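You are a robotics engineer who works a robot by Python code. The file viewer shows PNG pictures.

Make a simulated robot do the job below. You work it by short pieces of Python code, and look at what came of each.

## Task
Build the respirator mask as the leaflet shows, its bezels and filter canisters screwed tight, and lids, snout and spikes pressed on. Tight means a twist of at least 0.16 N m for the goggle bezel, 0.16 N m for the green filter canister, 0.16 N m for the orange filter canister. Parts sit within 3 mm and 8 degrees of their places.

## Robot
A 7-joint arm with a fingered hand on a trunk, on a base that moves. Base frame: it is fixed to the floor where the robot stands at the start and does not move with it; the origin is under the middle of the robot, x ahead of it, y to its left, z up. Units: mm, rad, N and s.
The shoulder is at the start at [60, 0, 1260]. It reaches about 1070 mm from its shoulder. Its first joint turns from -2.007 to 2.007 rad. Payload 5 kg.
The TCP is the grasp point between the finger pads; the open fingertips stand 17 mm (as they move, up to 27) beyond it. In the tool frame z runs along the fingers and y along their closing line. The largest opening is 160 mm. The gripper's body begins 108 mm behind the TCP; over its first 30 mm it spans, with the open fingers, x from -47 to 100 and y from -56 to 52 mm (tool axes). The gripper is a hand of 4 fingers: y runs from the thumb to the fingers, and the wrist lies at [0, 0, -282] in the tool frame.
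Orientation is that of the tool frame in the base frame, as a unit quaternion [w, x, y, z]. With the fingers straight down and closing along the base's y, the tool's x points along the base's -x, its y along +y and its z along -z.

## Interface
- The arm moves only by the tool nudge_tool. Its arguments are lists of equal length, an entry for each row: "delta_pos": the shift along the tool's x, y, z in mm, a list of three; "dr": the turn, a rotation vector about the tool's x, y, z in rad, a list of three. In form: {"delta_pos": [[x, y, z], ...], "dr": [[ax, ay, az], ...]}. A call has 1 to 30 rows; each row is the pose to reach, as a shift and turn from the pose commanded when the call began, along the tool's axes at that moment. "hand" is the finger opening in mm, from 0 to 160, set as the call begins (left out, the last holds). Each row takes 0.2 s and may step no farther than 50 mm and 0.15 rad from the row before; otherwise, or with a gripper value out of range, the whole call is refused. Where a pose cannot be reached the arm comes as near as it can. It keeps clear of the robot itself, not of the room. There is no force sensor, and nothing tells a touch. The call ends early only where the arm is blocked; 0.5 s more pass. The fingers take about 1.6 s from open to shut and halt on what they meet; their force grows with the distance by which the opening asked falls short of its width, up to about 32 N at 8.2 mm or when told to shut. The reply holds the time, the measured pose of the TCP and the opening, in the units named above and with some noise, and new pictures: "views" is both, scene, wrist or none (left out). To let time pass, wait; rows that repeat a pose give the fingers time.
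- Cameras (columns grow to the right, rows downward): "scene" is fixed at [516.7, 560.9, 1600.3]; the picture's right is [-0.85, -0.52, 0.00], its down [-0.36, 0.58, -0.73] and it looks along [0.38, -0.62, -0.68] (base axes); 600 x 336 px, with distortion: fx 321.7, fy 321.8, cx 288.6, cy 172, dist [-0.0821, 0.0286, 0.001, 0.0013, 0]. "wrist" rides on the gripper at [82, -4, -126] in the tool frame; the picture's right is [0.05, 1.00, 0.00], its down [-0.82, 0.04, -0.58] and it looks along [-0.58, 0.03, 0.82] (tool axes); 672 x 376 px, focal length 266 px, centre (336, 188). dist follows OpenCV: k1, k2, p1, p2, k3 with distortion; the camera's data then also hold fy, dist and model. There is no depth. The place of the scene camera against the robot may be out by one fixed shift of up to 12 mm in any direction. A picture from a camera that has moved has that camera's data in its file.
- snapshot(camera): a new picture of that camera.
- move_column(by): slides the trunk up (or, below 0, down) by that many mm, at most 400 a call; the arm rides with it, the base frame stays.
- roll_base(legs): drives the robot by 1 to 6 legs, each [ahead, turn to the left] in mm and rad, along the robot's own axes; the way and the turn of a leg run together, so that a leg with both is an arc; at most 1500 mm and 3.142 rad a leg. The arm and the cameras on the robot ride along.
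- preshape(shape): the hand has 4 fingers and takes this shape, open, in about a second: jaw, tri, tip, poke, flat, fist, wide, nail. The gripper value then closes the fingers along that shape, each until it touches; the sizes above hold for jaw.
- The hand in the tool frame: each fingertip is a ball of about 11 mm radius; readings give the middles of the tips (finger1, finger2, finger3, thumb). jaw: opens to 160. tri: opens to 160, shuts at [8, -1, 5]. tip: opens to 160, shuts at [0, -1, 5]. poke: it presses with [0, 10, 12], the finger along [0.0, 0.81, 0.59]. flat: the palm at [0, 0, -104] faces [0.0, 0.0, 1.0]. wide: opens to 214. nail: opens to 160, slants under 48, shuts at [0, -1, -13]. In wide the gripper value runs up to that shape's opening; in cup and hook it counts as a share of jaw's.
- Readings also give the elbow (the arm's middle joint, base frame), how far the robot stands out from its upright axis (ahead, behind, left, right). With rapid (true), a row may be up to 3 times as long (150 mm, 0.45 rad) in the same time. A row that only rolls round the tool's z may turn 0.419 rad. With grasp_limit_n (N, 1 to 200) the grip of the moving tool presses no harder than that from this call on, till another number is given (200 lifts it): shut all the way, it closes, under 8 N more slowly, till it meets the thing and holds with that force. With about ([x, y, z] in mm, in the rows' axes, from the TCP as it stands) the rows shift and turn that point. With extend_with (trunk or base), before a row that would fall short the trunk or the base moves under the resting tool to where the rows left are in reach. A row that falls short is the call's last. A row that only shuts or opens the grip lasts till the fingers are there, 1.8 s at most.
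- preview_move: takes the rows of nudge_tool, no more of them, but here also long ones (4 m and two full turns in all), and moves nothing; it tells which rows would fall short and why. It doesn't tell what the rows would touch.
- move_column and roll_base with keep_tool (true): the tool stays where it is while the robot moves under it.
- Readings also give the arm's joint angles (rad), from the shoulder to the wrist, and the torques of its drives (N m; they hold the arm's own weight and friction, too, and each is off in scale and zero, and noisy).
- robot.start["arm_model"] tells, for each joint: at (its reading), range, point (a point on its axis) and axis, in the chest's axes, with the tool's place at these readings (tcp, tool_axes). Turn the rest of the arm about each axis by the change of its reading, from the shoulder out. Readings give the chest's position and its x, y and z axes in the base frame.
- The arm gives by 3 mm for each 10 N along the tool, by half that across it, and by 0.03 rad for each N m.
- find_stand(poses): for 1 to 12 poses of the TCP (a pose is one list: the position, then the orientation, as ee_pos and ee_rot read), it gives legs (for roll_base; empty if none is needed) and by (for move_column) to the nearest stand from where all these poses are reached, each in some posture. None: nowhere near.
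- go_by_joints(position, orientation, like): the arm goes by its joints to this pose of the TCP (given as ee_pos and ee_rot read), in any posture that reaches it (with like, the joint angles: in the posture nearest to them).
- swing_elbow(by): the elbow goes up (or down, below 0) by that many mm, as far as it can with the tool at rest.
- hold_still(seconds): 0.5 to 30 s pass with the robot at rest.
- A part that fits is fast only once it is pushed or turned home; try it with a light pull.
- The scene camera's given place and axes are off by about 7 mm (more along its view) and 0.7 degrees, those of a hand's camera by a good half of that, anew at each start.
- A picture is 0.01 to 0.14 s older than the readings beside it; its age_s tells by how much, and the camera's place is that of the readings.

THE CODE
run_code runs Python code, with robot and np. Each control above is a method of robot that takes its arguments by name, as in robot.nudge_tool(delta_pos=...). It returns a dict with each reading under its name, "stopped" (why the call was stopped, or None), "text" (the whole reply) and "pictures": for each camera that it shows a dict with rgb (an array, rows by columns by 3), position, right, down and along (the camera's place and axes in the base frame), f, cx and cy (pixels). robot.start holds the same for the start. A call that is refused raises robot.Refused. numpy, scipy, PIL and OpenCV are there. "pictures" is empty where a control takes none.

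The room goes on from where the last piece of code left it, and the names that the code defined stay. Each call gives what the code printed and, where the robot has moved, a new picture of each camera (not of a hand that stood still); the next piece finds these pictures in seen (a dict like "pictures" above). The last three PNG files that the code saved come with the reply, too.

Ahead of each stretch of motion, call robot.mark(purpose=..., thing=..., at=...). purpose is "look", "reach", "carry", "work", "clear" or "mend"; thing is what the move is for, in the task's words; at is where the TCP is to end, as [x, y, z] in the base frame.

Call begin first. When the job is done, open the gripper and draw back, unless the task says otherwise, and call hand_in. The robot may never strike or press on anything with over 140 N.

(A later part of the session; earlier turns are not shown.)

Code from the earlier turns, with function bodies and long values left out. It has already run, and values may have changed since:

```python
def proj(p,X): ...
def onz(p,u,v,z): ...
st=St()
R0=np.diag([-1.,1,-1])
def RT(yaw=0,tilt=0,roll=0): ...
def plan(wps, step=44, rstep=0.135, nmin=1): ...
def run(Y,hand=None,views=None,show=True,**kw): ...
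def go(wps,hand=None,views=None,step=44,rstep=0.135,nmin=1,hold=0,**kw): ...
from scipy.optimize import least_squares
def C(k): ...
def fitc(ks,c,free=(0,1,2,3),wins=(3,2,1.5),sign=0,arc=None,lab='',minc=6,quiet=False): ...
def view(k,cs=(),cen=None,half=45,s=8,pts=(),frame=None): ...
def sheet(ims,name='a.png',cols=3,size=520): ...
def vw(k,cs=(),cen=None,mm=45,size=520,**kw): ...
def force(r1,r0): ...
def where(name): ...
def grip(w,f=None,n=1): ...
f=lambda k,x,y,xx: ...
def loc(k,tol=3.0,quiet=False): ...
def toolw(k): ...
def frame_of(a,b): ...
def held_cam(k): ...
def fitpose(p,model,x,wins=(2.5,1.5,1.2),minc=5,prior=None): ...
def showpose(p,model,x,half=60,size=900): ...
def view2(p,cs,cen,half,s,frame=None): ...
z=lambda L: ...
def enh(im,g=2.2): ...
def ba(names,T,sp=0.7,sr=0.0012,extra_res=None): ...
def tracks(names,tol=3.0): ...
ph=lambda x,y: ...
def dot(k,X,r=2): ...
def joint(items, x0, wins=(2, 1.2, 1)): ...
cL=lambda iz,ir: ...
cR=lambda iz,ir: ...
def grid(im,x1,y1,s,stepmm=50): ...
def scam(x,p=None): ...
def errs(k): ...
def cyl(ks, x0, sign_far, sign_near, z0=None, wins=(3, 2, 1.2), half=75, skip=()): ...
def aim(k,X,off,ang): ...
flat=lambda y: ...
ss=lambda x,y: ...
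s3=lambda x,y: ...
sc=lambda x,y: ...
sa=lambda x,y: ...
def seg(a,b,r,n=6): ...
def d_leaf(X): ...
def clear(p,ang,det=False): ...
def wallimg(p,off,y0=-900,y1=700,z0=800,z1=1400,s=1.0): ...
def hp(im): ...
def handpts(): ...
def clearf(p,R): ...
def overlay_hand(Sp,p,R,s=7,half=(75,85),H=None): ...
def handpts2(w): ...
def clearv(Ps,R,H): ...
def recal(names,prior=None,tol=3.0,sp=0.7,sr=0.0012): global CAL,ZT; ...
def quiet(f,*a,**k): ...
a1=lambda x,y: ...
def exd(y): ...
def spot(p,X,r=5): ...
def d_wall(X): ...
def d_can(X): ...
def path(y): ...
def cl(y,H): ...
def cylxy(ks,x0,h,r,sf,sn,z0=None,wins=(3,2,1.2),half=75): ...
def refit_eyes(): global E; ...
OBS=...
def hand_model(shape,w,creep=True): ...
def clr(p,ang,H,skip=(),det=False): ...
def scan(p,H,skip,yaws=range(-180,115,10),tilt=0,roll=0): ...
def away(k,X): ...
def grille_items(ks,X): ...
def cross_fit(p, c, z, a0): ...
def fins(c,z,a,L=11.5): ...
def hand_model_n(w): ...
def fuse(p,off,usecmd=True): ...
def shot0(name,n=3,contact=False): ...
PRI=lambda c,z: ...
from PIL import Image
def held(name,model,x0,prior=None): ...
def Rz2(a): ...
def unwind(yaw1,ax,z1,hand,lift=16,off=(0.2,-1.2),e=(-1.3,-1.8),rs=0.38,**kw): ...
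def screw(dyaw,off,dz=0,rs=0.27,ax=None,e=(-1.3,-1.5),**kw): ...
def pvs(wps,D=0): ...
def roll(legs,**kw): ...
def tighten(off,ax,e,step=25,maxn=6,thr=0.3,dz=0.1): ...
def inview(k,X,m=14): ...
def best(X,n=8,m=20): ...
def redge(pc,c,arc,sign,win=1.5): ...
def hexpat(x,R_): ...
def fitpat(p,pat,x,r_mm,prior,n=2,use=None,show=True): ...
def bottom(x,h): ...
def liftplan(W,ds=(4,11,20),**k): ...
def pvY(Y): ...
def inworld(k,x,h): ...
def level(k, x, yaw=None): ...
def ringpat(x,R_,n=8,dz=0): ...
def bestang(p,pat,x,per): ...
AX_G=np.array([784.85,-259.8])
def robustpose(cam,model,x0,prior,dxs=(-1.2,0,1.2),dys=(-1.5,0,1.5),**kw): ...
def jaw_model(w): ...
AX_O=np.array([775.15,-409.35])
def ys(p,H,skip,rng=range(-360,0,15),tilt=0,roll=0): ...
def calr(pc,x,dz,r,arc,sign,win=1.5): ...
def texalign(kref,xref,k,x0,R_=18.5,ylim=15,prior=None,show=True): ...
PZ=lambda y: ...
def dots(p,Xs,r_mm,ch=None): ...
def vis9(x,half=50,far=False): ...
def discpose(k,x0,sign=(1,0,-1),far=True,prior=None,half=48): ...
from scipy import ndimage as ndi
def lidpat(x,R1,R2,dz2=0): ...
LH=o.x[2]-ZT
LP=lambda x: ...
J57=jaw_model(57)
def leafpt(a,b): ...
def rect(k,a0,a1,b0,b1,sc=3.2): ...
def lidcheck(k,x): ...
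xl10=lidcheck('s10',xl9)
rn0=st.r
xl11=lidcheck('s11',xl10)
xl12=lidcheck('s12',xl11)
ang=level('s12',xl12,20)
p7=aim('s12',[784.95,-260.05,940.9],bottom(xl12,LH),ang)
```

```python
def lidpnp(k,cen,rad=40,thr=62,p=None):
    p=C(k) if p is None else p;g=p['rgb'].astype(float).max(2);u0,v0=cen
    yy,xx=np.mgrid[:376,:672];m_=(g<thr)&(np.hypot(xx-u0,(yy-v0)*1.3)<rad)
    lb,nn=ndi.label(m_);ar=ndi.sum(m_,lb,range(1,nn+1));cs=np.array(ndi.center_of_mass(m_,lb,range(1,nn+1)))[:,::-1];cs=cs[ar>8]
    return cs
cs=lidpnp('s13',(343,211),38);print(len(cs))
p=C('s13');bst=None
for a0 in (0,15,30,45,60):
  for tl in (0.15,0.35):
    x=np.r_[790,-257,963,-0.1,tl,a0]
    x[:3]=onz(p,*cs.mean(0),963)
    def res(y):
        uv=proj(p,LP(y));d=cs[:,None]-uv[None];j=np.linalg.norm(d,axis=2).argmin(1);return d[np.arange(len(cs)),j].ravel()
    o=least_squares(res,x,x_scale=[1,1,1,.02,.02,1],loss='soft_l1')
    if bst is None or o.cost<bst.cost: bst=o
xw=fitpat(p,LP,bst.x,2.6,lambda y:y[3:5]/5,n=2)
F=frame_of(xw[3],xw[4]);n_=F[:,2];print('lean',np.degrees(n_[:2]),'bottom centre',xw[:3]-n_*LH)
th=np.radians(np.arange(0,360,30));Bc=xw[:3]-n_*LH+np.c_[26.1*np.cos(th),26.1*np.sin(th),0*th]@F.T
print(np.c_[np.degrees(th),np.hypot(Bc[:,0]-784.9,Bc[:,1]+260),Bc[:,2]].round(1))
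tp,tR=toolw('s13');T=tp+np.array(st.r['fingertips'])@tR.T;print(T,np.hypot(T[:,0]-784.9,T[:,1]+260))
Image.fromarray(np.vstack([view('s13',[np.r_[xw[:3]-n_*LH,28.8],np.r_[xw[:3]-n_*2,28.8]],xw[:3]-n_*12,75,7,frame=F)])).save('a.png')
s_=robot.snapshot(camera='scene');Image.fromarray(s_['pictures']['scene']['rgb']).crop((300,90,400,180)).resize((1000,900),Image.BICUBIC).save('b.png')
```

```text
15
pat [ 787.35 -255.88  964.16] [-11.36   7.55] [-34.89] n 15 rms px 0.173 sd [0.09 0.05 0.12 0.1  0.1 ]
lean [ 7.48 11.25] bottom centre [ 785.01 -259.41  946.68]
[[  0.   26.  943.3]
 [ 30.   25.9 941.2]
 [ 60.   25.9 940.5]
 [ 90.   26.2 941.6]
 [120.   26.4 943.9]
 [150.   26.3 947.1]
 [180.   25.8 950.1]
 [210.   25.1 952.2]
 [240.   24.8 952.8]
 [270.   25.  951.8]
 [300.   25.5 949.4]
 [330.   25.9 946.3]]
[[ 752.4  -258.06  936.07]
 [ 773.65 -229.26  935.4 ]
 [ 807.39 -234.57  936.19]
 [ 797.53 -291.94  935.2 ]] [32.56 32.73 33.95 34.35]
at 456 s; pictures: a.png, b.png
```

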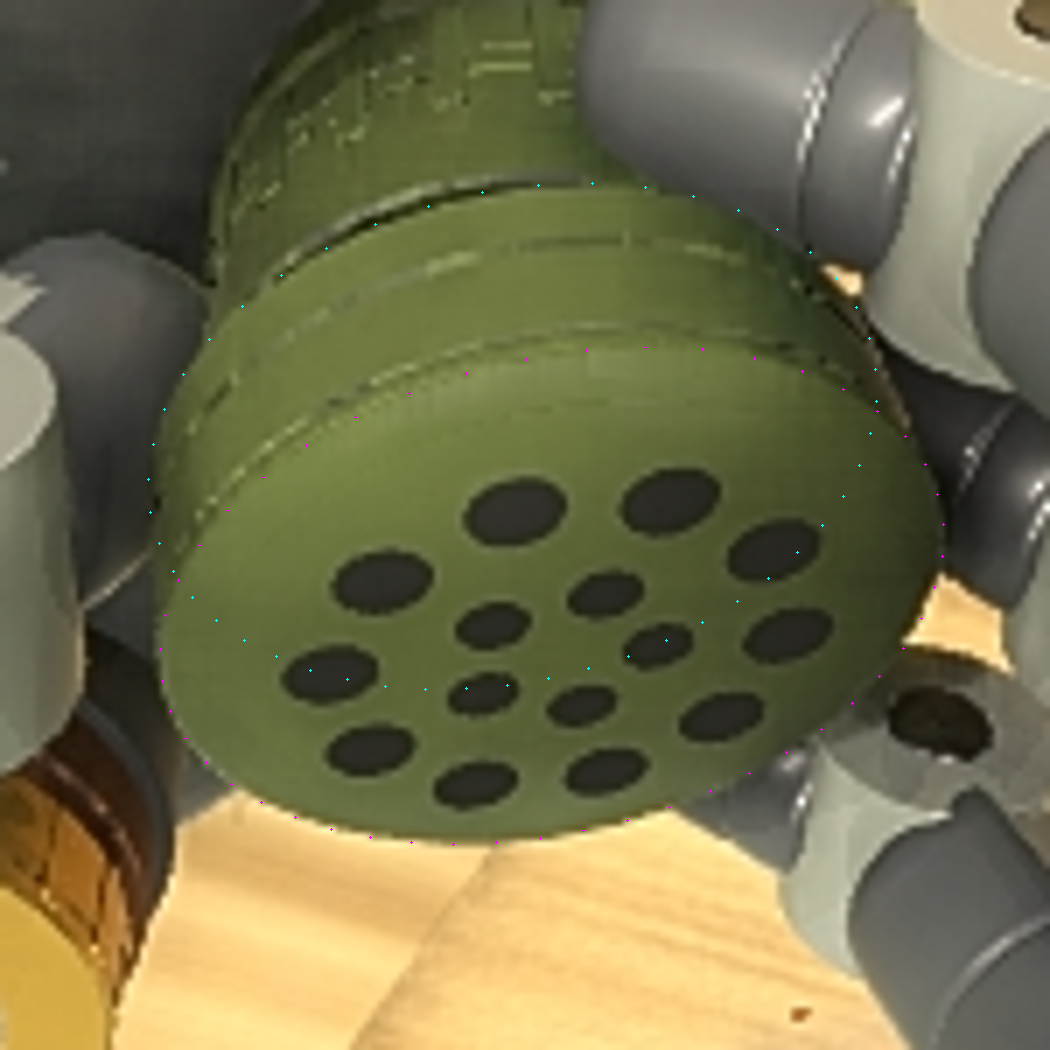

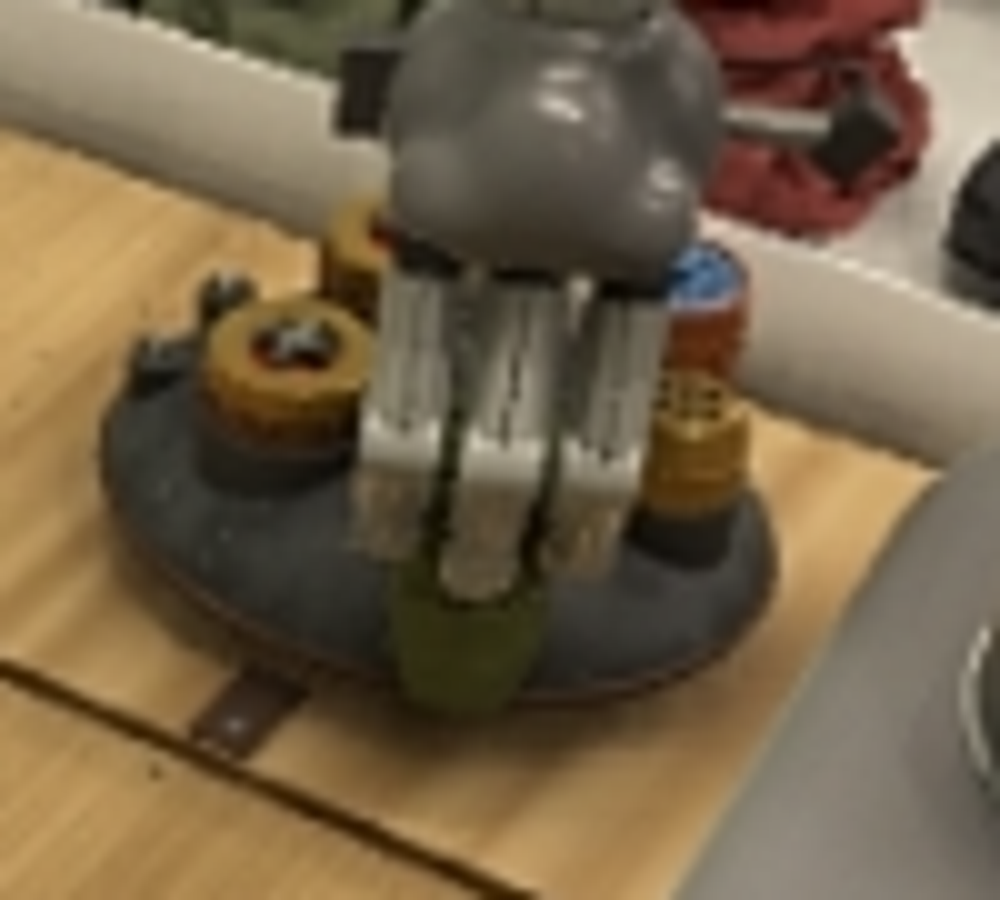

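```python
J78=jaw_model(78)
yv=RT(20,0,0)@R0@np.array([0,1.,0])
pc_=np.array([784.9,-260,939.6])+yv*1.5
print(clr(pc_,(20,1.5,2.9),J78,skip=('canG',),det=25))
robot.mark(purpose='mend',thing='green lid',at=[float(pc_[0]),float(pc_[1]),940.0])
c1=np.array([784.68,-258.53,938.0]);c2=c1+yv*3
run([np.r_[c1,ang],np.r_[c1,ang],np.r_[(c1+c2)/2,ang],np.r_[c2,ang],np.r_[c2,ang]],hand=76,grasp_limit_n=200)
where('s14');loc('s14')
def lidworld(k,cen,z0=960):
    p=C(k);cs=lidpnp(k,cen,38);bst=None
    for a0 in (0,15,30,45,60):
        x=np.r_[onz(p,*cs.mean(0),z0),0,0.02,a0]
        def res(y):
            uv=proj(p,LP(y));d=cs[:,None]-uv[None];j=np.linalg.norm(d,axis=2).argmin(1);return d[np.arange(len(cs)),j].ravel()
        o=least_squares(res,x,x_scale=[1,1,1,.02,.02,1],loss='soft_l1')
        if bst is None or o.cost<bst.cost: bst=o
    xw=fitpat(p,LP,bst.x,2.7,lambda y:y[3:5]/5,n=2)
    n_=frame_of(xw[3],xw[4])[:,2];print(len(cs),'lean',np.degrees(n_[:2]),'bottom centre',xw[:3]-n_*LH);return xw
xw=lidworld('s14',proj(C('s14'),np.array([785.5,-259,961]))[0])
sheet([vw('s14',[np.array([*AX_G,946.7,25.6]),np.array([*AX_G,914,26.7])],size=900,mm=55)],cols=1,size=900)
```

```text
{'f2-studG': 22.8, 'th-studG': 16.8}
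t 457.3 cmd [ 783.65 -255.71  938.  ] [20.    1.48  2.9 ] err [ 1.85 -5.59  3.2 ] rerr [0.17 0.3  0.03] w 77.2 q [ 1.21  0.55  0.45  2.31 -0.61  0.48 -2.4 ]
s14 tool [ 784.96 -261.24  940.59] err [ 1.3  -5.53  2.59] rerr [ 0.04  0.17 -0.02] w 77.2 tips [[0.2, 48.9, 6.2], [0.2, -51.2, 3.4]] tau [-0.4, -18.36, 1.82, -5.52, 0.0, 0.16, 0.0]
loc s14 12 [ 0.   -0.02  0.  ] [-0.12  1.2  -0.83] med 0.5
pat [ 784.67 -259.39  958.79] [-0.08  0.06] [41.14] n 15 rms px 0.028 sd [0.08 0.04 0.11 0.13 0.12]
15 lean [0.06 0.08] bottom centre [ 784.65 -259.41  940.8 ]
at 457 s; pictures: scene, wrist, a.png
```

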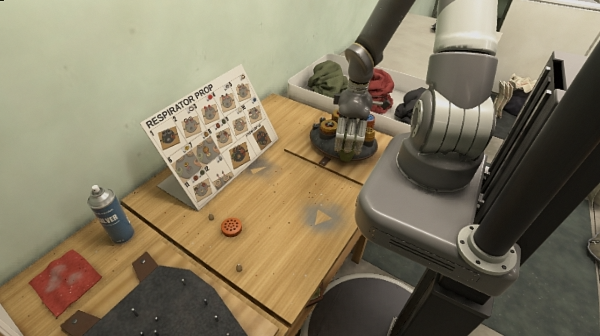

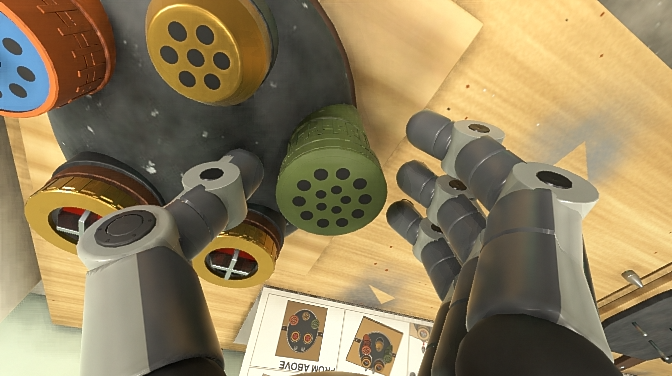

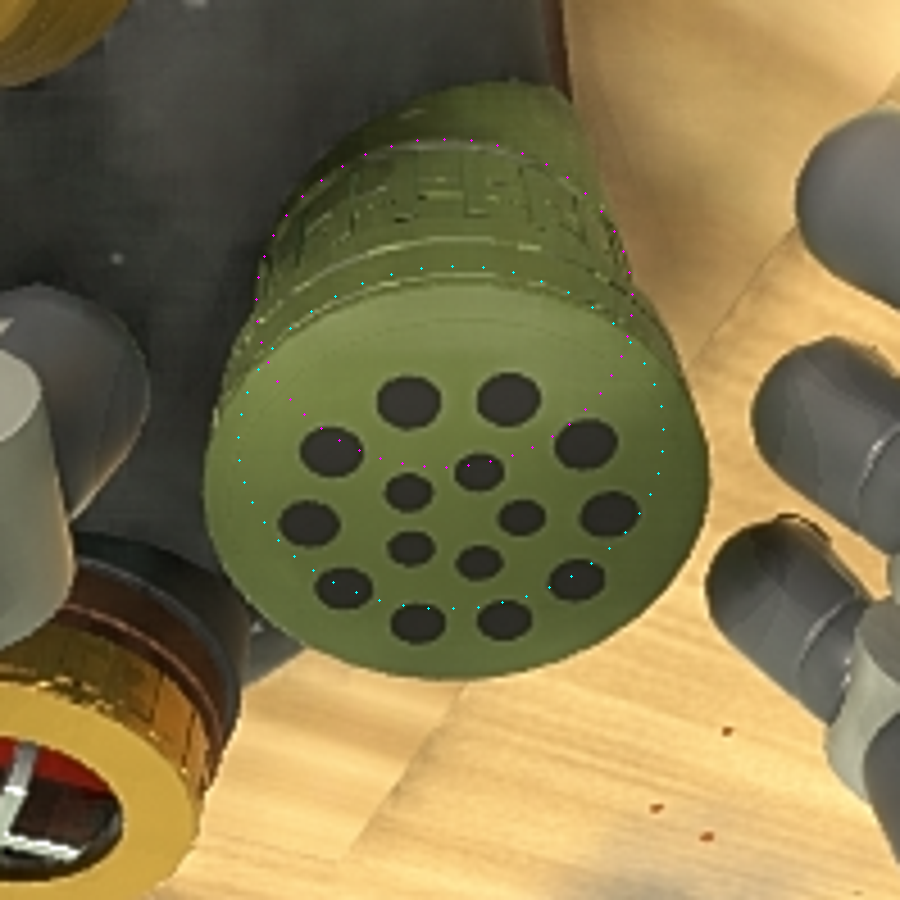

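```python
Hs=hand_model('tip',0);print(Hs['f2'][:2],Hs['th'][:2])
angp=(20,0,3.0)
for rl in (-4,0,4): print(rl,(RT(20,0,rl)@np.array([[0,11,6],[0,-13,4]]).T).T)
```

```text
[[ 0.   11.    6.   10.5 ]
 [ 0.   14.08  1.4  10.5 ]] [[  0.   -12.     4.4   12.5 ]
 [  0.   -13.4   -0.68  12.5 ]]
-4 [[ -3.61   9.92  -6.75]
 [  4.53 -12.45  -3.08]]
0 [[ -3.76  10.34  -6.  ]
 [  4.45 -12.22  -4.  ]]
4 [[ -3.9   10.7   -5.22]
 [  4.34 -11.92  -4.9 ]]
at 457 s; pictures: none, as the robot has not moved
```

```python
angp=(20,0,0)
e_=np.array([0.9,-4.3,1.6])
pp=np.array([784.85,-259.8,975.5])+yv*0.5-e_;print(pp)
robot.mark(purpose='work',thing='green lid',at=[float(pp[0]),float(pp[1]),975.0])
go([(st.cp+[0,0,22],(20,1,2)),(pp+[0,0,8],angp)],step=20)
grip(0,200,n=1)
rf0=st.r;where('s15')
run([np.r_[pp+[0,0,d],angp] for d in (3,0,-3,-7,-11,-15,-18)])
shot0('s16',contact=True);loc('s16');print(force(st.r,rf0)[0],toolw('s16')[0],st.r['fingertips'])
sheet([vw(k,[np.array([784.8,-259.7,956.8,28.8]),np.array([784.8,-259.7,940.8,28.8])],size=750,mm=55) for k in('s16',)],cols=1,size=750)
```

```text
[ 783.78 -255.03  973.9 ]
t 458.6 cmd [ 783.78 -255.03  981.9 ] [20.  0. -0.] err [ 1.52 -2.97  3.5 ] rerr [-0.02  0.11 -0.08] w 76.5 q [ 1.23  0.41  0.51  2.35 -0.58  0.55 -2.42]
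grip t 461.9 w 0.0 tips [[0.8, 11.1, 6.9], [-0.8, -5.4, 1.8]]
s15 tool [ 785.16 -258.43  984.81] err [ 1.38 -3.4   2.91] rerr [-0.01  0.14  0.01] w 0.0 tips [[0.8, 11.1, 6.9], [-0.8, -5.4, 1.8]] tau [-0.48, -16.87, 1.43, -6.5, -0.05, 0.06, 0.0]
t 463.6 cmd [ 783.78 -255.03  955.9 ] [20.  0.  0.] err [ 1.62 -4.77 18.7 ] rerr [ 0.45  0.08 -0.08] w 0.0 q [ 1.21  0.45  0.48  2.34 -0.6   0.53 -2.39]
loc s16 21 [-0.06 -0.03 -0.07] [-0.48  1.1  -1.01] med 0.35
[  4.03  -3.13 -48.65] [ 785.24 -258.28  973.78] [[30.2, -5.9, 1.0], [0.0, 12.5, 3.7], [-30.4, -6.4, -0.1], [-0.8, -3.8, 0.9]]
at 464 s; pictures: scene, wrist, a.png
```

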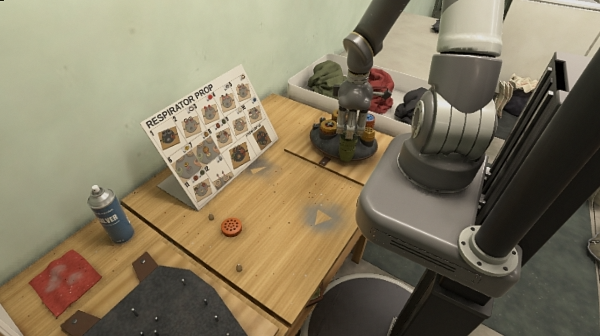

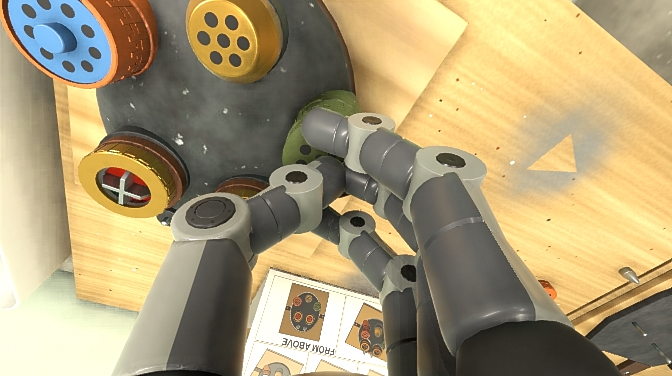

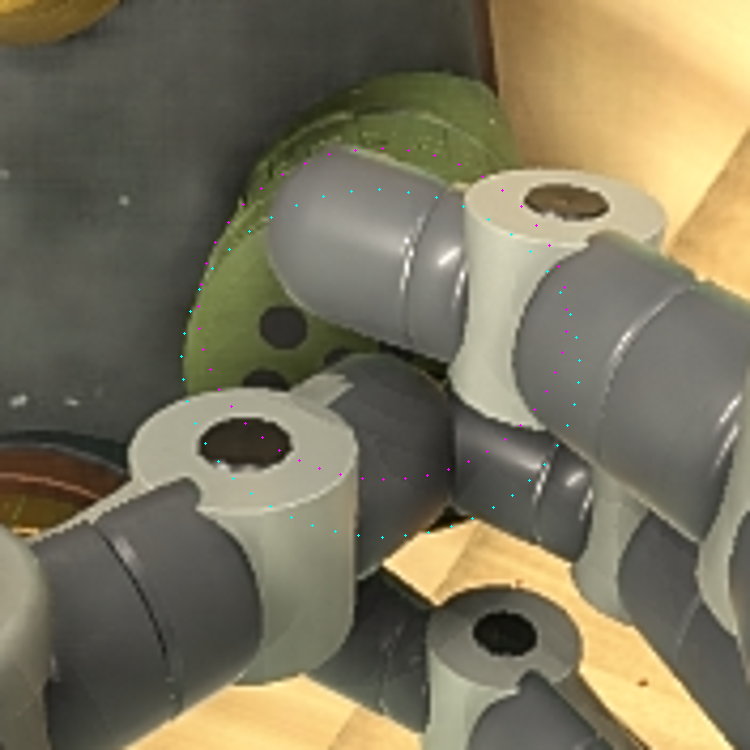

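```python
run([np.r_[pp+[0,0,d],angp] for d in (-22,-25)])
print(force(st.r,rf0)[0],st.r['fingertips'])
run([np.r_[pp+[0,0,d],angp] for d in (-16,-6,2,5)])
grip(72,200,n=1)
where('s17');loc('s17')
xw=fitpat(C('s17'),LP,xw,2.7,lambda y:y[3:5]/5,n=3)
sheet([vw(k,[np.array([784.8,-259.7,956.8,28.8]),np.array([784.8,-259.7,940.8,28.8])],size=750,mm=55) for k in('s17',)],cols=1,size=750)
```

```text
t 464.2 cmd [ 783.78 -255.03  948.9 ] [20.  0.  0.] err [ 2.02 -3.27 24.5 ] rerr [0.34 0.06 0.04] w 0.0 q [ 1.2   0.45  0.48  2.33 -0.61  0.53 -2.39]
[  4.98  -2.31 -66.78] [[30.5, -7.2, -0.5], [-0.4, 14.9, 2.7], [-29.6, -7.8, -0.5], [-0.1, -1.4, -0.3]]
t 465.5 cmd [ 783.78 -255.03  978.9 ] [20.  0.  0.] err [ 1.32 -3.47  2.9 ] rerr [-0.13  0.09  0.04] w 0.0 q [ 1.22  0.41  0.5   2.35 -0.59  0.54 -2.41]
grip t 466.8 w 71.5 tips [[-0.5, 46.4, 6.5], [0.0, -49.1, 4.5]]
s17 tool [ 784.87 -259.37  981.59] err [ 1.09 -4.34  2.69] rerr [-0.1   0.12  0.03] w 71.5 tips [[-0.5, 46.4, 6.5], [0.0, -49.1, 4.5]] tau [-0.57, -16.56, 1.3, -6.28, -0.07, 0.03, 0.02]
loc s17 15 [ 0.05 -0.02 -0.05] [ 0.43 -0.02 -1.11] med 0.28
pat [ 784.88 -259.67  959.05] [0.09 0.11] [41.21] n 15 rms px 0.032 sd [0.11 0.04 0.2  0.22 0.21]
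at 467 s; pictures: scene, wrist, a.png
```

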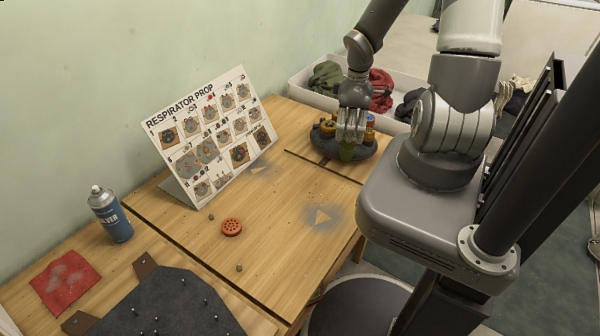

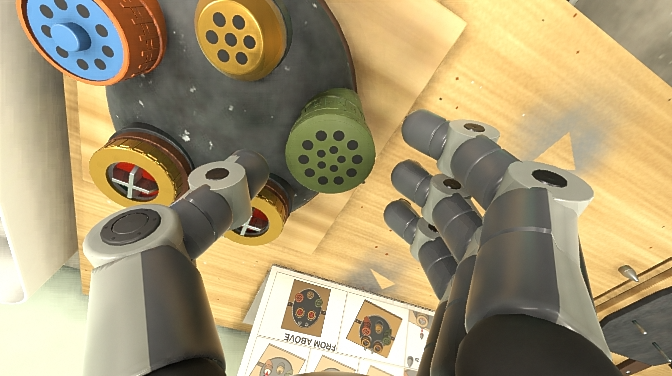

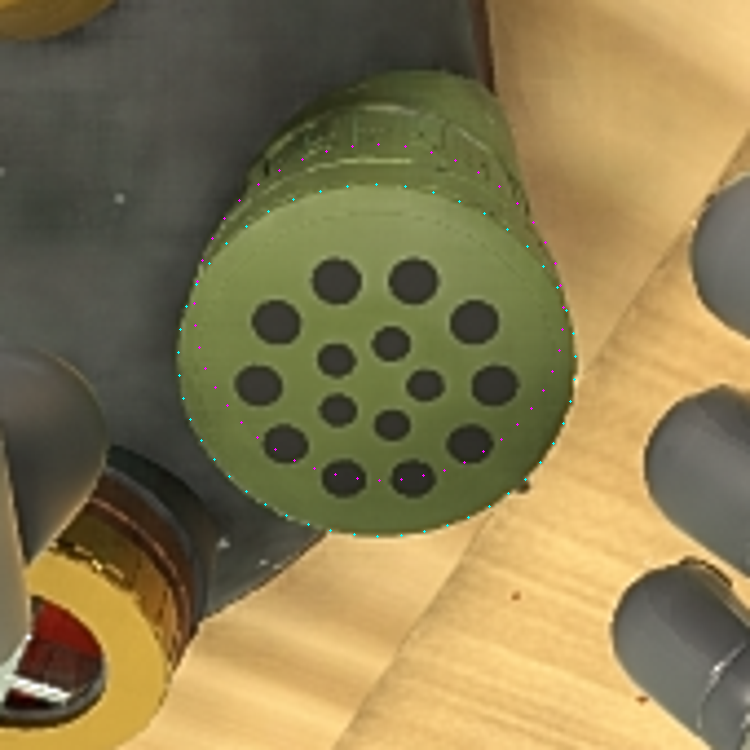

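```python
pg=aim('s17',[784.85,-259.75,959],[0,1.6,1.0],angp);print(pg)
go([(pg,angp)],step=12)
grip(12,6,n=3)
rn0=st.r
xa=lidcheck('s18',np.r_[0,1.6,1.0,0,0,21.2])
run([np.r_[st.cp+[0,0,d],angp] for d in (1.2,2.5)])
xb=lidcheck('s19',xa);print(force(st.r,rn0)[0])
```

```text
[ 783.8  -256.94  956.36]
t 467.8 cmd [ 783.8  -256.94  956.36] [20.  0.  0.] err [ 1.1  -3.76  2.64] rerr [-0.02  0.11  0.04] w 71.6 q [ 1.17  0.47  0.44  2.34 -0.63  0.48 -2.34]
grip t 469.2 w 43.6 tips [[0.1, 40.3, 6.2], [0.5, -36.0, 4.1]]
pat [-0.04  3.46  1.56] [-0.07  0.35] [21.23] n 15 rms px 0.056 sd [0.11 0.01 0.16 0.2  0.18]
top [ 784.68 -259.62  959.32] bottom [ 784.57 -259.71  941.34] lean deg [0.36 0.29]
F [-1.   3.3 -1.2] tool [ 785.9  -262.86  957.77] cmd [ 783.8  -256.94  956.36] w 43.6
t 469.9 cmd [ 783.8  -256.94  958.86] [20.  0.  0.] err [ 0.9  -5.76 -0.56] rerr [-0.02  0.11 -0.08] w 43.9 q [ 1.17  0.47  0.44  2.34 -0.64  0.48 -2.34]
pat [0.16 3.27 0.71] [-0.09 -0.  ] [21.23] n 15 rms px 0.033 sd [0.11 0.01 0.16 0.16 0.17]
top [ 784.67 -259.67  959.06] bottom [ 784.66 -259.72  941.08] lean deg [0.04 0.18]
F [-2.3  3.9  3.7] tool [ 785.63 -262.8   958.36] cmd [ 783.8  -256.94  958.86] w 43.9
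[-1.3   0.69  4.87]
at 470 s; pictures: scene, wrist
```

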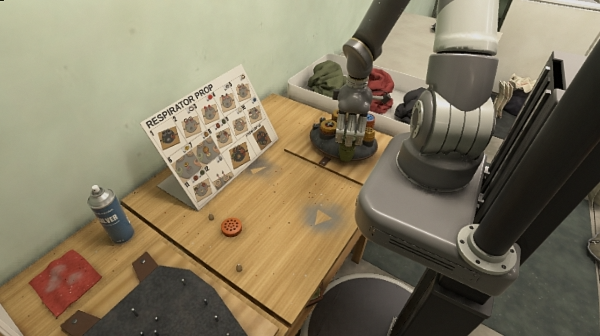

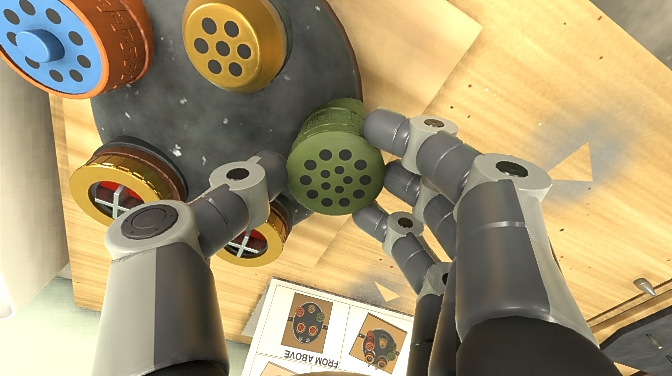

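```python
run([np.r_[st.cp-yv*1.7+[0.3,0,0.5],angp]])
xc=lidcheck('s20',xb);print(force(st.r,rn0)[0])
```

```text
t 470.3 cmd [ 784.68 -258.54  959.36] [20.  0.  0.] err [ 1.42 -5.56 -0.26] rerr [ 0.07  0.25 -0.08] w 44.0 q [ 1.18  0.47  0.44  2.34 -0.63  0.48 -2.35]
pat [0.07 3.56 0.12] [-0.15  0.1 ] [21.25] n 15 rms px 0.042 sd [0.11 0.02 0.17 0.18 0.17]
top [ 784.84 -259.71  959.36] bottom [ 784.77 -259.78  941.37] lean deg [0.23 0.23]
F [-1.2  1.3  6.5] tool [ 785.98 -263.07  959.23] cmd [ 784.68 -258.54  959.36] w 44.0
[-0.17 -1.95  7.73]
at 470 s; pictures: scene, wrist
```

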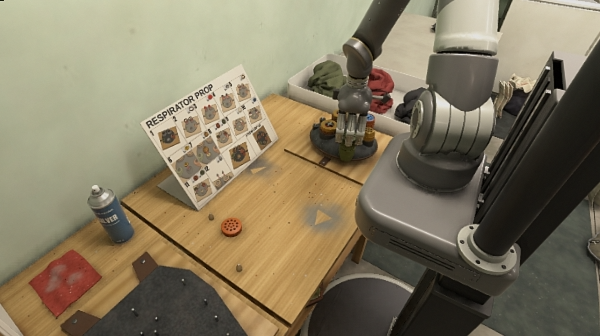

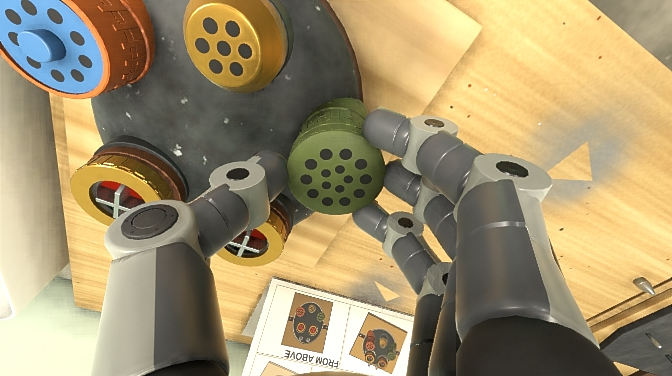

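```python
OBS['lidG_on']=(784.8,-259.75,29,959);OBS.pop('canG_k',None)
J72=jaw_model(72)
print('orange place');ys((775.15,-409.35,957),J72,('canO',),range(-60,50,5))
print('lidO pick');ys((943.1,168,857.7),J72,('lidO',),range(-60,50,10))
ks=best([943.1,168,856],8);print(ks)
lo=fitc(['r1','r2','r3','p1','p2'],[943.1,168,856.65,28.8],free=(0,1),lab='lidO')
```

```text
orange place
[(-60, 6.4, 'f3-neckR'), (-55, 4.0, 'f3-neckR'), (-50, 2.6, 'f3-neckR'), (-45, 1.5, 'f3-neckR'), (-40, 1.3, 'f3-neckR'), (-35, 2.1, 'f3-neckR'), (-30, 3.7, 'f3-neckR'), (-25, 2.8, 'f1-snout_b'), (-20, 0.4, 'f1-snout_b'), (-15, -1.1, 'f1-snout_b'), (-10, -1.7, 'f1-snout_c'), (-5, -1.3, 'f1-snout_c'), (0, 0.3, 'f1-snout_c'), (5, 3.0, 'f1-snout_c'), (10, 6.0, 'f1-snout_c'), (15, 6.0, 'f2-snout_c'), (20, 5.3, 'f2-snout_c'), (25, 5.4, 'f2-snout_c'), (30, 6.4, 'f2-snout_c'), (35, 5.2, 'f3-snout_c'), (40, 2.3, 'f3-snout_c'), (45, -0.2, 'f3-snout_c')]
lidO pick
[(-60, -8.4, 'f3-spikeA'), (-50, -5.6, 'f3-spikeA'), (-40, 3.6, 'f3-spikeA'), (-30, 12.2, 'f3-spikeA'), (-20, 21.5, 'f3-spikeA'), (-10, 31.2, 'f3-spikeA'), (0, 40.9, 'f3-spikeA'), (10, 47.9, 'f1-spikeB'), (20, 45.6, 'f1-spikeB'), (30, 47.5, 'f1-spikeB'), (40, 38.6, 'th-spikeA')]
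['k3', 'k2', 'c2', 'k4', 'f2', 'c4', 'c1', 'k1']
lidO [942.98 168.13 856.65  28.8 ] n [44, 16, 40, 39, 39] inl 0.88 med 0.14
at 470 s; pictures: none, as the robot has not moved
```

```python
robot.mark(purpose='clear',thing='green lid',at=[float(st.cp[0]),float(st.cp[1]),985.0])
c1=st.cp+yv*1.0-[0,0,2.5]
run([np.r_[c1,angp],np.r_[c1,angp],np.r_[c1,angp]],hand=72,grasp_limit_n=200,show=False)
ang=(28,0,0)
tg=np.array([943.0,168.1,892])-RT(*ang)@R0@np.array([0,2.3,0])-np.array([0,-3,0])
W=[(st.cp+[0,0,14],angp),(st.cp+[3,12,33],angp),((850,-70,975),(24,0,0)),((930,140,915),ang),(tg,ang)]
Y=plan(W)
print([clr(y[:3],y[3:],J72) for y in Y])
robot.mark(purpose='reach',thing='orange lid',at=[float(tg[0]),float(tg[1]),858.0])
if pvY(Y): run(Y)
where('t1');loc('t1')
def lidfind(k,cen,z0,thr=62):
    p=C(k);cs=lidpnp(k,proj(p,np.r_[cen[:2],z0])[0],22*266/np.linalg.norm(np.r_[cen[:2],z0]-p['position'])*1.05,thr);bst=None
    for a0 in (0,15,30,45,60):
        x=np.r_[cen[:2],z0,0,0.0,a0]
        def res(y):
            uv=proj(p,LP(y));d=cs[:,None]-uv[None];j=np.linalg.norm(d,axis=2).argmin(1);return np.r_[d[np.arange(len(cs)),j].ravel(),y[3:5]/0.05]
        o=least_squares(res,x,x_scale=[1,1,1,.02,.02,1],loss='soft_l1')
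        if bst is None or o.cost<bst.cost: bst=o
    print(len(cs));return fitpat(p,LP,bst.x,2.8,lambda y:y[3:5]/5,n=2)
xo=lidfind('t1',lo,858.6,thr=90)
l1=fitc(['t1'],lo,free=(0,1),lab='lidO')
```

```text
[(8.5, 'th-lidG_on'), (13.4, 'th-lidG_on'), (19.9, 'th-lidG_on'), (51.8, 'th-lidG_on'), (90.4, 'th-lidG_on'), (127.7, 'th-lidG_on'), (152.8, 'th-board'), (121.5, 'f3-lidO'), (90.3, 'f3-lidO'), (66.2, 'f3-lidO'), (50.8, 'f3-lidO'), (33.2, 'f2-lidO'), (23.6, 'th-lidO')]
13 every row is in reach
t 474.4 cmd [944.08 169.07 892.  ] [28.  0.  0.] err [ 0.12 -3.87 -0.3 ] rerr [-0.28  0.17  0.13] w 72.4 q [-0.03  0.76  0.39  2.06 -0.78  0.52 -1.27]
t1 tool [944.85 164.56 892.01] err [ 0.77 -4.51  0.01] rerr [-0.15  0.15  0.07] w 72.4 tips [[0.1, 46.7, 6.5], [-0.7, -49.2, 4.1]] tau [-0.11, -24.08, 2.51, -5.4, -0.08, 0.01, 0.05]
loc t1 18 [-0.04  0.02  0.  ] [-0.13  0.2   0.27] med 0.16
15
pat [942.92 167.87 859.03] [-0.03  0.13] [53.72] n 15 rms px 0.032 sd [0.1  0.06 0.23 0.24 0.24]
lidO [943.04 167.95 856.65  28.8 ] n [71] inl 0.99 med 0.11
at 474 s; pictures: scene, wrist
```

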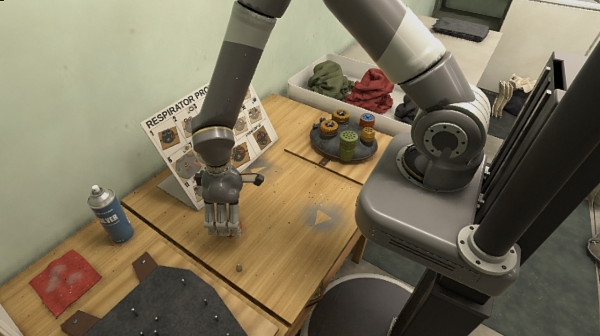

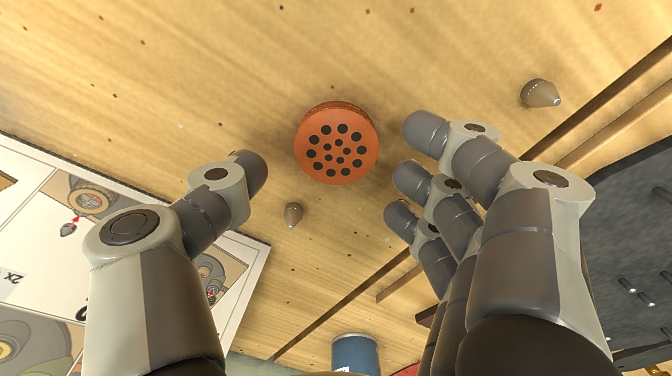

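```python
p3=aim('t1',[943.0,167.92,857],[0,2.0,0],ang);p3[2]=858.2-errs('t1')[0][2];print(p3)
go([(p3+[0,0,14],ang),(p3,ang)],step=14)
where('t2');loc('t2')
xh=fitpat(held_cam('t2'),LP,np.r_[0,2,0.3,0,0,xo[5]-28],2.8,lambda y:y[3:5]/0.5,n=3)
if np.hypot(xh[0],xh[1]-2)<2:
    grip(12,12,n=4)
    robot.mark(purpose='carry',thing='orange lid',at=[775.0,-409.0,958.0])
    run([np.r_[st.cp+[0,0,d],st.ang] for d in (4,12,25)])
    where('t3');loc('t3')
    xl=fitpat(held_cam('t3'),LP,xh,2.8,lambda y:y[3:5]/0.5,n=3)
    inworld('t3',xl,LH)
```

```text
[943.35 170.55 857.98]
t 475.6 cmd [943.35 170.55 857.98] [28.  0.  0.] err [ 0.95 -4.75 -0.18] rerr [0.   0.   0.13] w 72.0 q [-0.08  0.83  0.34  2.04 -0.81  0.45 -1.21]
t2 tool [944.06 165.94 858.42] err [ 0.71 -4.61  0.44] rerr [-0.03  0.19  0.06] w 72.0 tips [[0.0, 47.3, 5.4], [-0.7, -49.2, 4.1]] tau [-0.96, -24.7, 2.25, -4.76, -0.14, -0.06, 0.04]
loc t2 15 [-0.   -0.06  0.01] [0.27 0.27 0.59] med 0.18
pat [-0.6   2.19  0.05] [-0.    0.08] [25.67] n 15 rms px 0.03 sd [0.1  0.01 0.15 0.17 0.17]
grip t 477.1 w 43.0 tips [[0.3, 37.6, 7.1], [0.5, -36.6, 3.3]]
t 478.2 cmd [943.35 170.55 882.98] [28.  0.  0.] err [-0.35 -4.95  0.52] rerr [-0.25  0.06  0.13] w 43.0 q [-0.05  0.77  0.38  2.06 -0.79  0.5  -1.25]
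t3 tool [943.51 165.53 883.93] err [ 0.16 -5.02  0.95] rerr [-0.19  0.09  0.08] w 43.0 tips [[0.3, 37.6, 7.1], [0.5, -36.6, 3.3]] tau [-0.08, -23.61, 2.82, -5.65, 0.05, 0.12, -0.05]
loc t3 15 [ 0.11 -0.06  0.02] [ 0.49  0.42 -0.54] med 0.21
pat [-0.95  2.35  0.62] [-0.96 -1.21] [25.03] n 15 rms px 0.03 sd [0.1  0.01 0.16 0.18 0.17]
top [942.17 167.85 884.16] bottom [942.64 167.74 866.18] lean deg [-1.49  0.34]
at 478 s; pictures: scene, wrist
```

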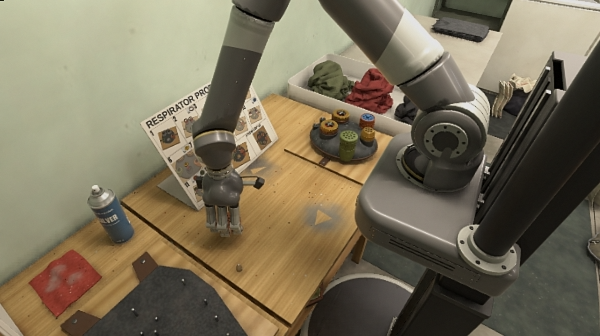

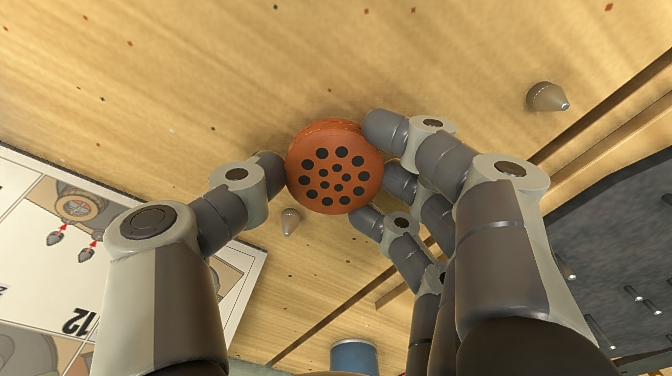

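```python
OBS.pop('lidO',None)
ang=level('t3',xl,28);print(ang)
tg=aim('t3',[775.15,-409.35,951.5],bottom(xl,LH),ang);print(tg)
W=[((925,110,930),(28,0,0)),((860,-110,993),(28,-.5,.5)),((800,-330,998),ang),(tg+[1,5,18],ang),(tg,ang)]
Y=plan(W)
print([clr(y[:3],y[3:],J57) for y in Y])
if pvY(Y) and min(clr(y[:3],y[3:],J57)[0] for y in Y[:-2])>15:
    run(Y)
    where('t4');loc('t4')
    xl=fitpat(held_cam('t4'),LP,xl,2.8,lambda y:y[3:5]/0.5,n=3)
    inworld('t4',xl,LH)
    aw=away('t4',AX_O)+180
    b=joint([('t4',lambda y:np.r_[y[0],y[1],914,26.7],[(aw-75,aw+45)],0)],AX_O)
    sheet([vw('t4',[np.array([*AX_O,946.7,25.6]),np.array([*AX_O,914,26.7])],size=900,mm=55)],cols=1,size=900)
```

```text
(28, np.float64(-1.1494010365860068), np.float64(1.004965078693748))
[ 776.31 -406.65  968.25]
[(61.8, 'f3-spikeA'), (77.3, 'f3-spikeA'), (103.7, 'f3-spikeA'), (136.7, 'f3-spikeA'), (172.9, 'f3-spikeA'), (165.8, 'th-board'), (145.4, 'th-lidG_on'), (107.5, 'th-lidG_on'), (72.3, 'th-lidG_on'), (45.0, 'th-lidG_on'), (25.9, 'f1-lidG_on'), (22.8, 'f2-lidG_on'), (22.6, 'f3-lidG_on'), (29.1, 'f3-lidG_on'), (23.9, 'th-canO'), (8.0, 'th-canO')]
16 every row is in reach
t 482.6 cmd [ 776.31 -406.65  968.25] [28.   -1.15  1.  ] err [ 1.59 -3.05  3.75] rerr [ 0.04  0.26 -0.22] w 42.9 q [ 1.36  0.63  0.45  1.99 -0.67  0.76 -2.85]
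t4 tool [ 778.89 -409.5   971.36] err [ 2.58 -2.86  3.12] rerr [-0.02  0.19 -0.24] w 42.9 tips [[0.0, 37.7, 5.7], [0.5, -36.6, 3.3]] tau [-0.84, -22.8, 2.39, -8.01, -0.13, 0.14, 0.02]
loc t4 13 [ 0.01 -0.02  0.02] [ 0.24 -0.17 -0.74] med 0.34
pat [-0.51  1.71  0.78] [-0.67  0.25] [25.04] n 15 rms px 0.032 sd [0.1  0.01 0.16 0.16 0.16]
top [ 777.93 -408.35  971.47] bottom [ 777.45 -408.46  953.5 ] lean deg [1.56 0.36]
[ 775.75 -410.  ] inl 0.53 [17]
at 483 s; pictures: scene, wrist, a.png
```

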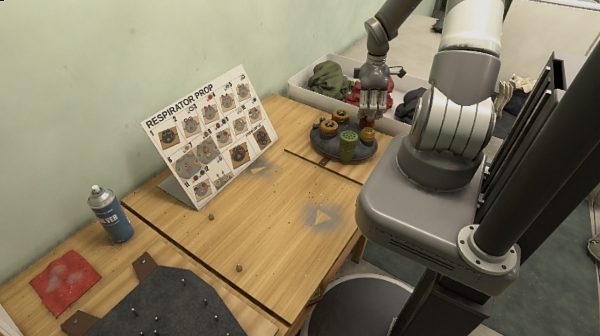

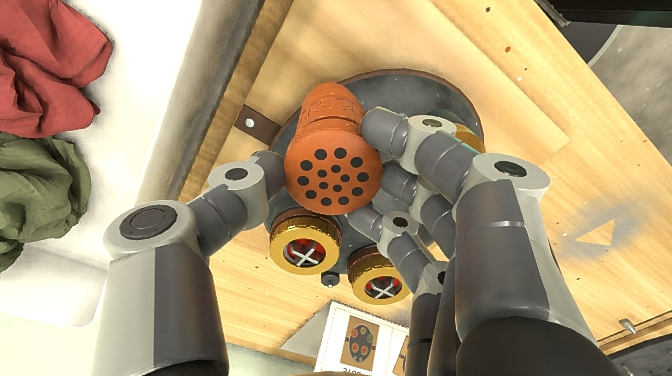

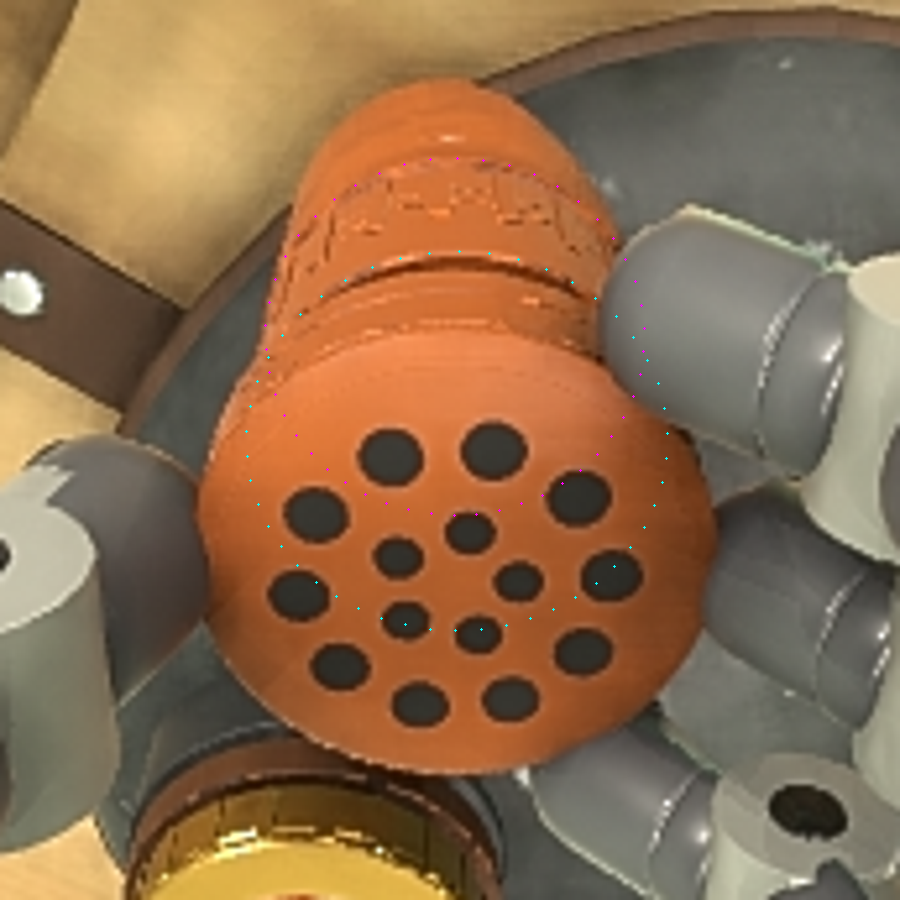

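```python
ang=level('t4',xl,28);print(ang)
r0=st.r
p4=aim('t4',[775.3,-409.45,942.5],bottom(xl,LH),ang);print(p4)
run([np.r_[p4+[0,0,d],ang] for d in (8,5.5,3.5,1.7,0)])
xl=lidcheck('t5',xl)
```

```text
(28, np.float64(0.39840545436750285), np.float64(0.5996504611631607))
[ 773.7  -407.74  957.28]
t 483.9 cmd [ 773.7  -407.74  957.28] [28.   0.4  0.6] err [ 1.6  -4.96  5.32] rerr [ 0.09  0.15 -0.23] w 43.4 q [ 1.39  0.65  0.46  1.99 -0.65  0.72 -2.87]
pat [-0.52  1.36  1.94] [ 1.54 -1.26] [24.93] n 15 rms px 0.033 sd [0.11 0.01 0.16 0.17 0.18]
top [ 774.89 -411.27  964.02] bottom [ 774.97 -410.39  946.06] lean deg [-0.25 -2.79]
F [ 0.9 -0.3 -7.8] tool [ 775.99 -412.2   962.06] cmd [ 773.7  -407.74  957.28] w 43.4
at 484 s; pictures: scene, wrist
```

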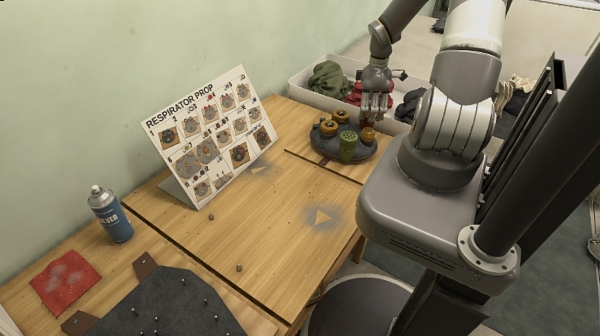

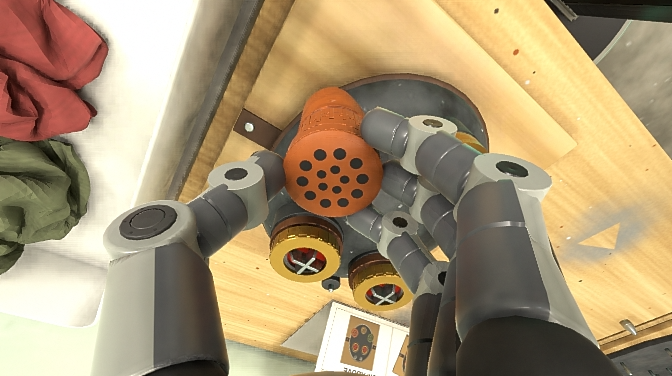

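```python
p5=st.cp+[0.2,1.3,0]
run([np.r_[st.cp+[0,0.3,3.0],ang],np.r_[p5+[0,0,4.2],ang],np.r_[p5+[0,0,2.2],ang],np.r_[p5,ang],np.r_[p5-[0,0,1.5],ang]])
xl=lidcheck('t6',xl)
```

```text
t 485.0 cmd [ 773.9  -406.44  955.78] [28.   0.4  0.6] err [ 2.4  -4.86  1.82] rerr [-0.08  0.35 -0.23] w 43.4 q [ 1.39  0.65  0.45  2.   -0.66  0.71 -2.85]
pat [-0.56  1.58  1.57] [ 0.18 -0.26] [24.89] n 15 rms px 0.029 sd [0.1  0.01 0.16 0.16 0.17]
top [ 774.91 -409.81  959.51] bottom [ 774.91 -409.48  941.53] lean deg [ 0.   -1.06]
F [ 0.2  0.2 -0.3] tool [ 776.14 -410.93  957.92] cmd [ 773.9  -406.44  955.78] w 43.4
at 485 s; pictures: scene, wrist
```

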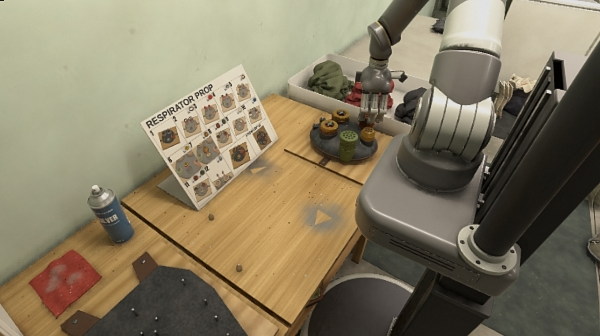

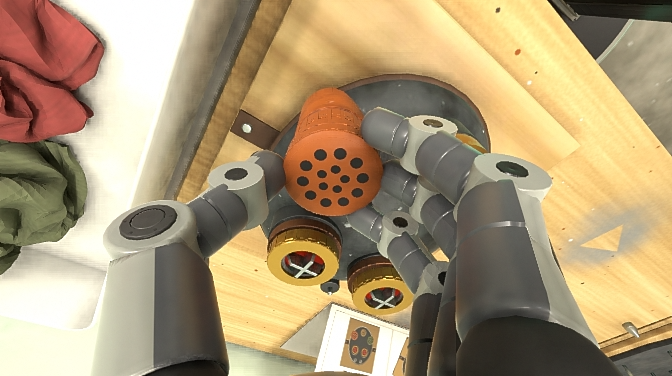

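```python
yo=RT(28,0,0)@R0@np.array([0,1.,0]);angp=(28,0,0)
c1=st.cp-[0,0,0.8]
run([np.r_[c1,ang]],show=False)
run([np.r_[c1,ang]]*3,hand=68,grasp_limit_n=200,show=False);print(st.w)
e_=np.array([2.2,-4.4,2.1])
pp=np.array([775.1,-409.4,975.5])-yo*3.0-e_;print(pp)
robot.mark(purpose='work',thing='orange lid',at=[float(pp[0]),float(pp[1]),975.0])
go([(c1+[0,0,17],ang),(pp+[0,0,7],angp)],step=16)
where('t7');loc('t7')
xw=fitpat(C('t7'),LP,np.r_[775.1,-409.4,959,0,0,xl[5]+28],2.8,lambda y:y[3:5]/5,n=3)
if abs(xw[2]-959)<0.8 and np.abs(np.degrees(xw[3:5])).max()<1.2:
    grip(0,200,n=6)
    rf0=st.r
    run([np.r_[pp+[0,0,d],angp] for d in (3,0,-4,-9,-14,-19,-23,-25.5)])
    print(force(st.r,rf0)[0],st.r['fingertips'])
    run([np.r_[pp+[0,0,d],angp] for d in (-16,-6,2,5)])
    grip(68,200,n=1)
    where('t8');loc('t8')
    xw=fitpat(C('t8'),LP,xw,2.8,lambda y:y[3:5]/5,n=3)
```

```text
67.7
[ 774.31 -407.65  973.4 ]
t 487.9 cmd [ 774.31 -407.65  980.4 ] [28.  0. -0.] err [ 1.29 -4.15  1.8 ] rerr [-0.06  0.22 -0.23] w 67.7 q [ 1.4   0.6   0.47  2.   -0.64  0.75 -2.88]
t7 tool [ 776.33 -411.59  982.8 ] err [ 2.02 -3.94  2.4 ] rerr [ 0.06  0.28 -0.29] w 67.7 tips [[-0.2, 44.7, 6.2], [-0.3, -46.8, 4.1]] tau [-0.86, -22.37, 2.57, -8.15, -0.08, 0.15, 0.02]
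loc t7 11 [-0.08 -0.04  0.12] [ 0.    0.07 -0.25] med 0.32
pat [ 774.99 -409.58  958.79] [-0.27  0.15] [52.83] n 15 rms px 0.039 sd [0.11 0.06 0.22 0.22 0.22]
grip t 492.0 w 0.1 tips [[-0.1, 13.2, 7.3], [0.0, -3.8, 2.5]]
t 494.0 cmd [ 774.31 -407.65  947.9 ] [28.  0.  0.] err [ 0.79 -3.85 25.6 ] rerr [ 0.28  0.31 -0.23] w 0.1 q [ 1.39  0.63  0.46  1.98 -0.66  0.75 -2.87]
[  5.73  -6.22 -59.44] [[30.0, -7.6, -1.1], [0.8, 14.3, 4.1], [-30.3, -5.4, -0.4], [0.2, -0.6, -0.3]]
t 495.3 cmd [ 774.31 -407.65  978.4 ] [28.  0.  0.] err [ 1.29 -4.75  3.8 ] rerr [ 0.06  0.25 -0.12] w 0.1 q [ 1.4   0.6   0.47  2.   -0.65  0.75 -2.88]
grip t 496.6 w 67.6 tips [[-0.4, 43.5, 6.5], [-0.1, -46.6, 3.8]]
t8 tool [ 775.76 -412.36  981.78] err [ 1.45 -4.71  3.38] rerr [-0.02  0.27 -0.18] w 67.6 tips [[-0.4, 43.5, 6.5], [-0.1, -46.6, 3.8]] tau [-0.45, -22.24, 2.53, -7.89, -0.07, 0.04, 0.0]
loc t8 12 [ 0.01  0.   -0.01] [ 0.58  0.23 -0.89] med 0.4
pat [ 774.78 -409.44  959.05] [-0.29  0.34] [52.8] n 15 rms px 0.038 sd [0.1  0.06 0.21 0.21 0.22]
at 497 s; pictures: scene, wrist
```

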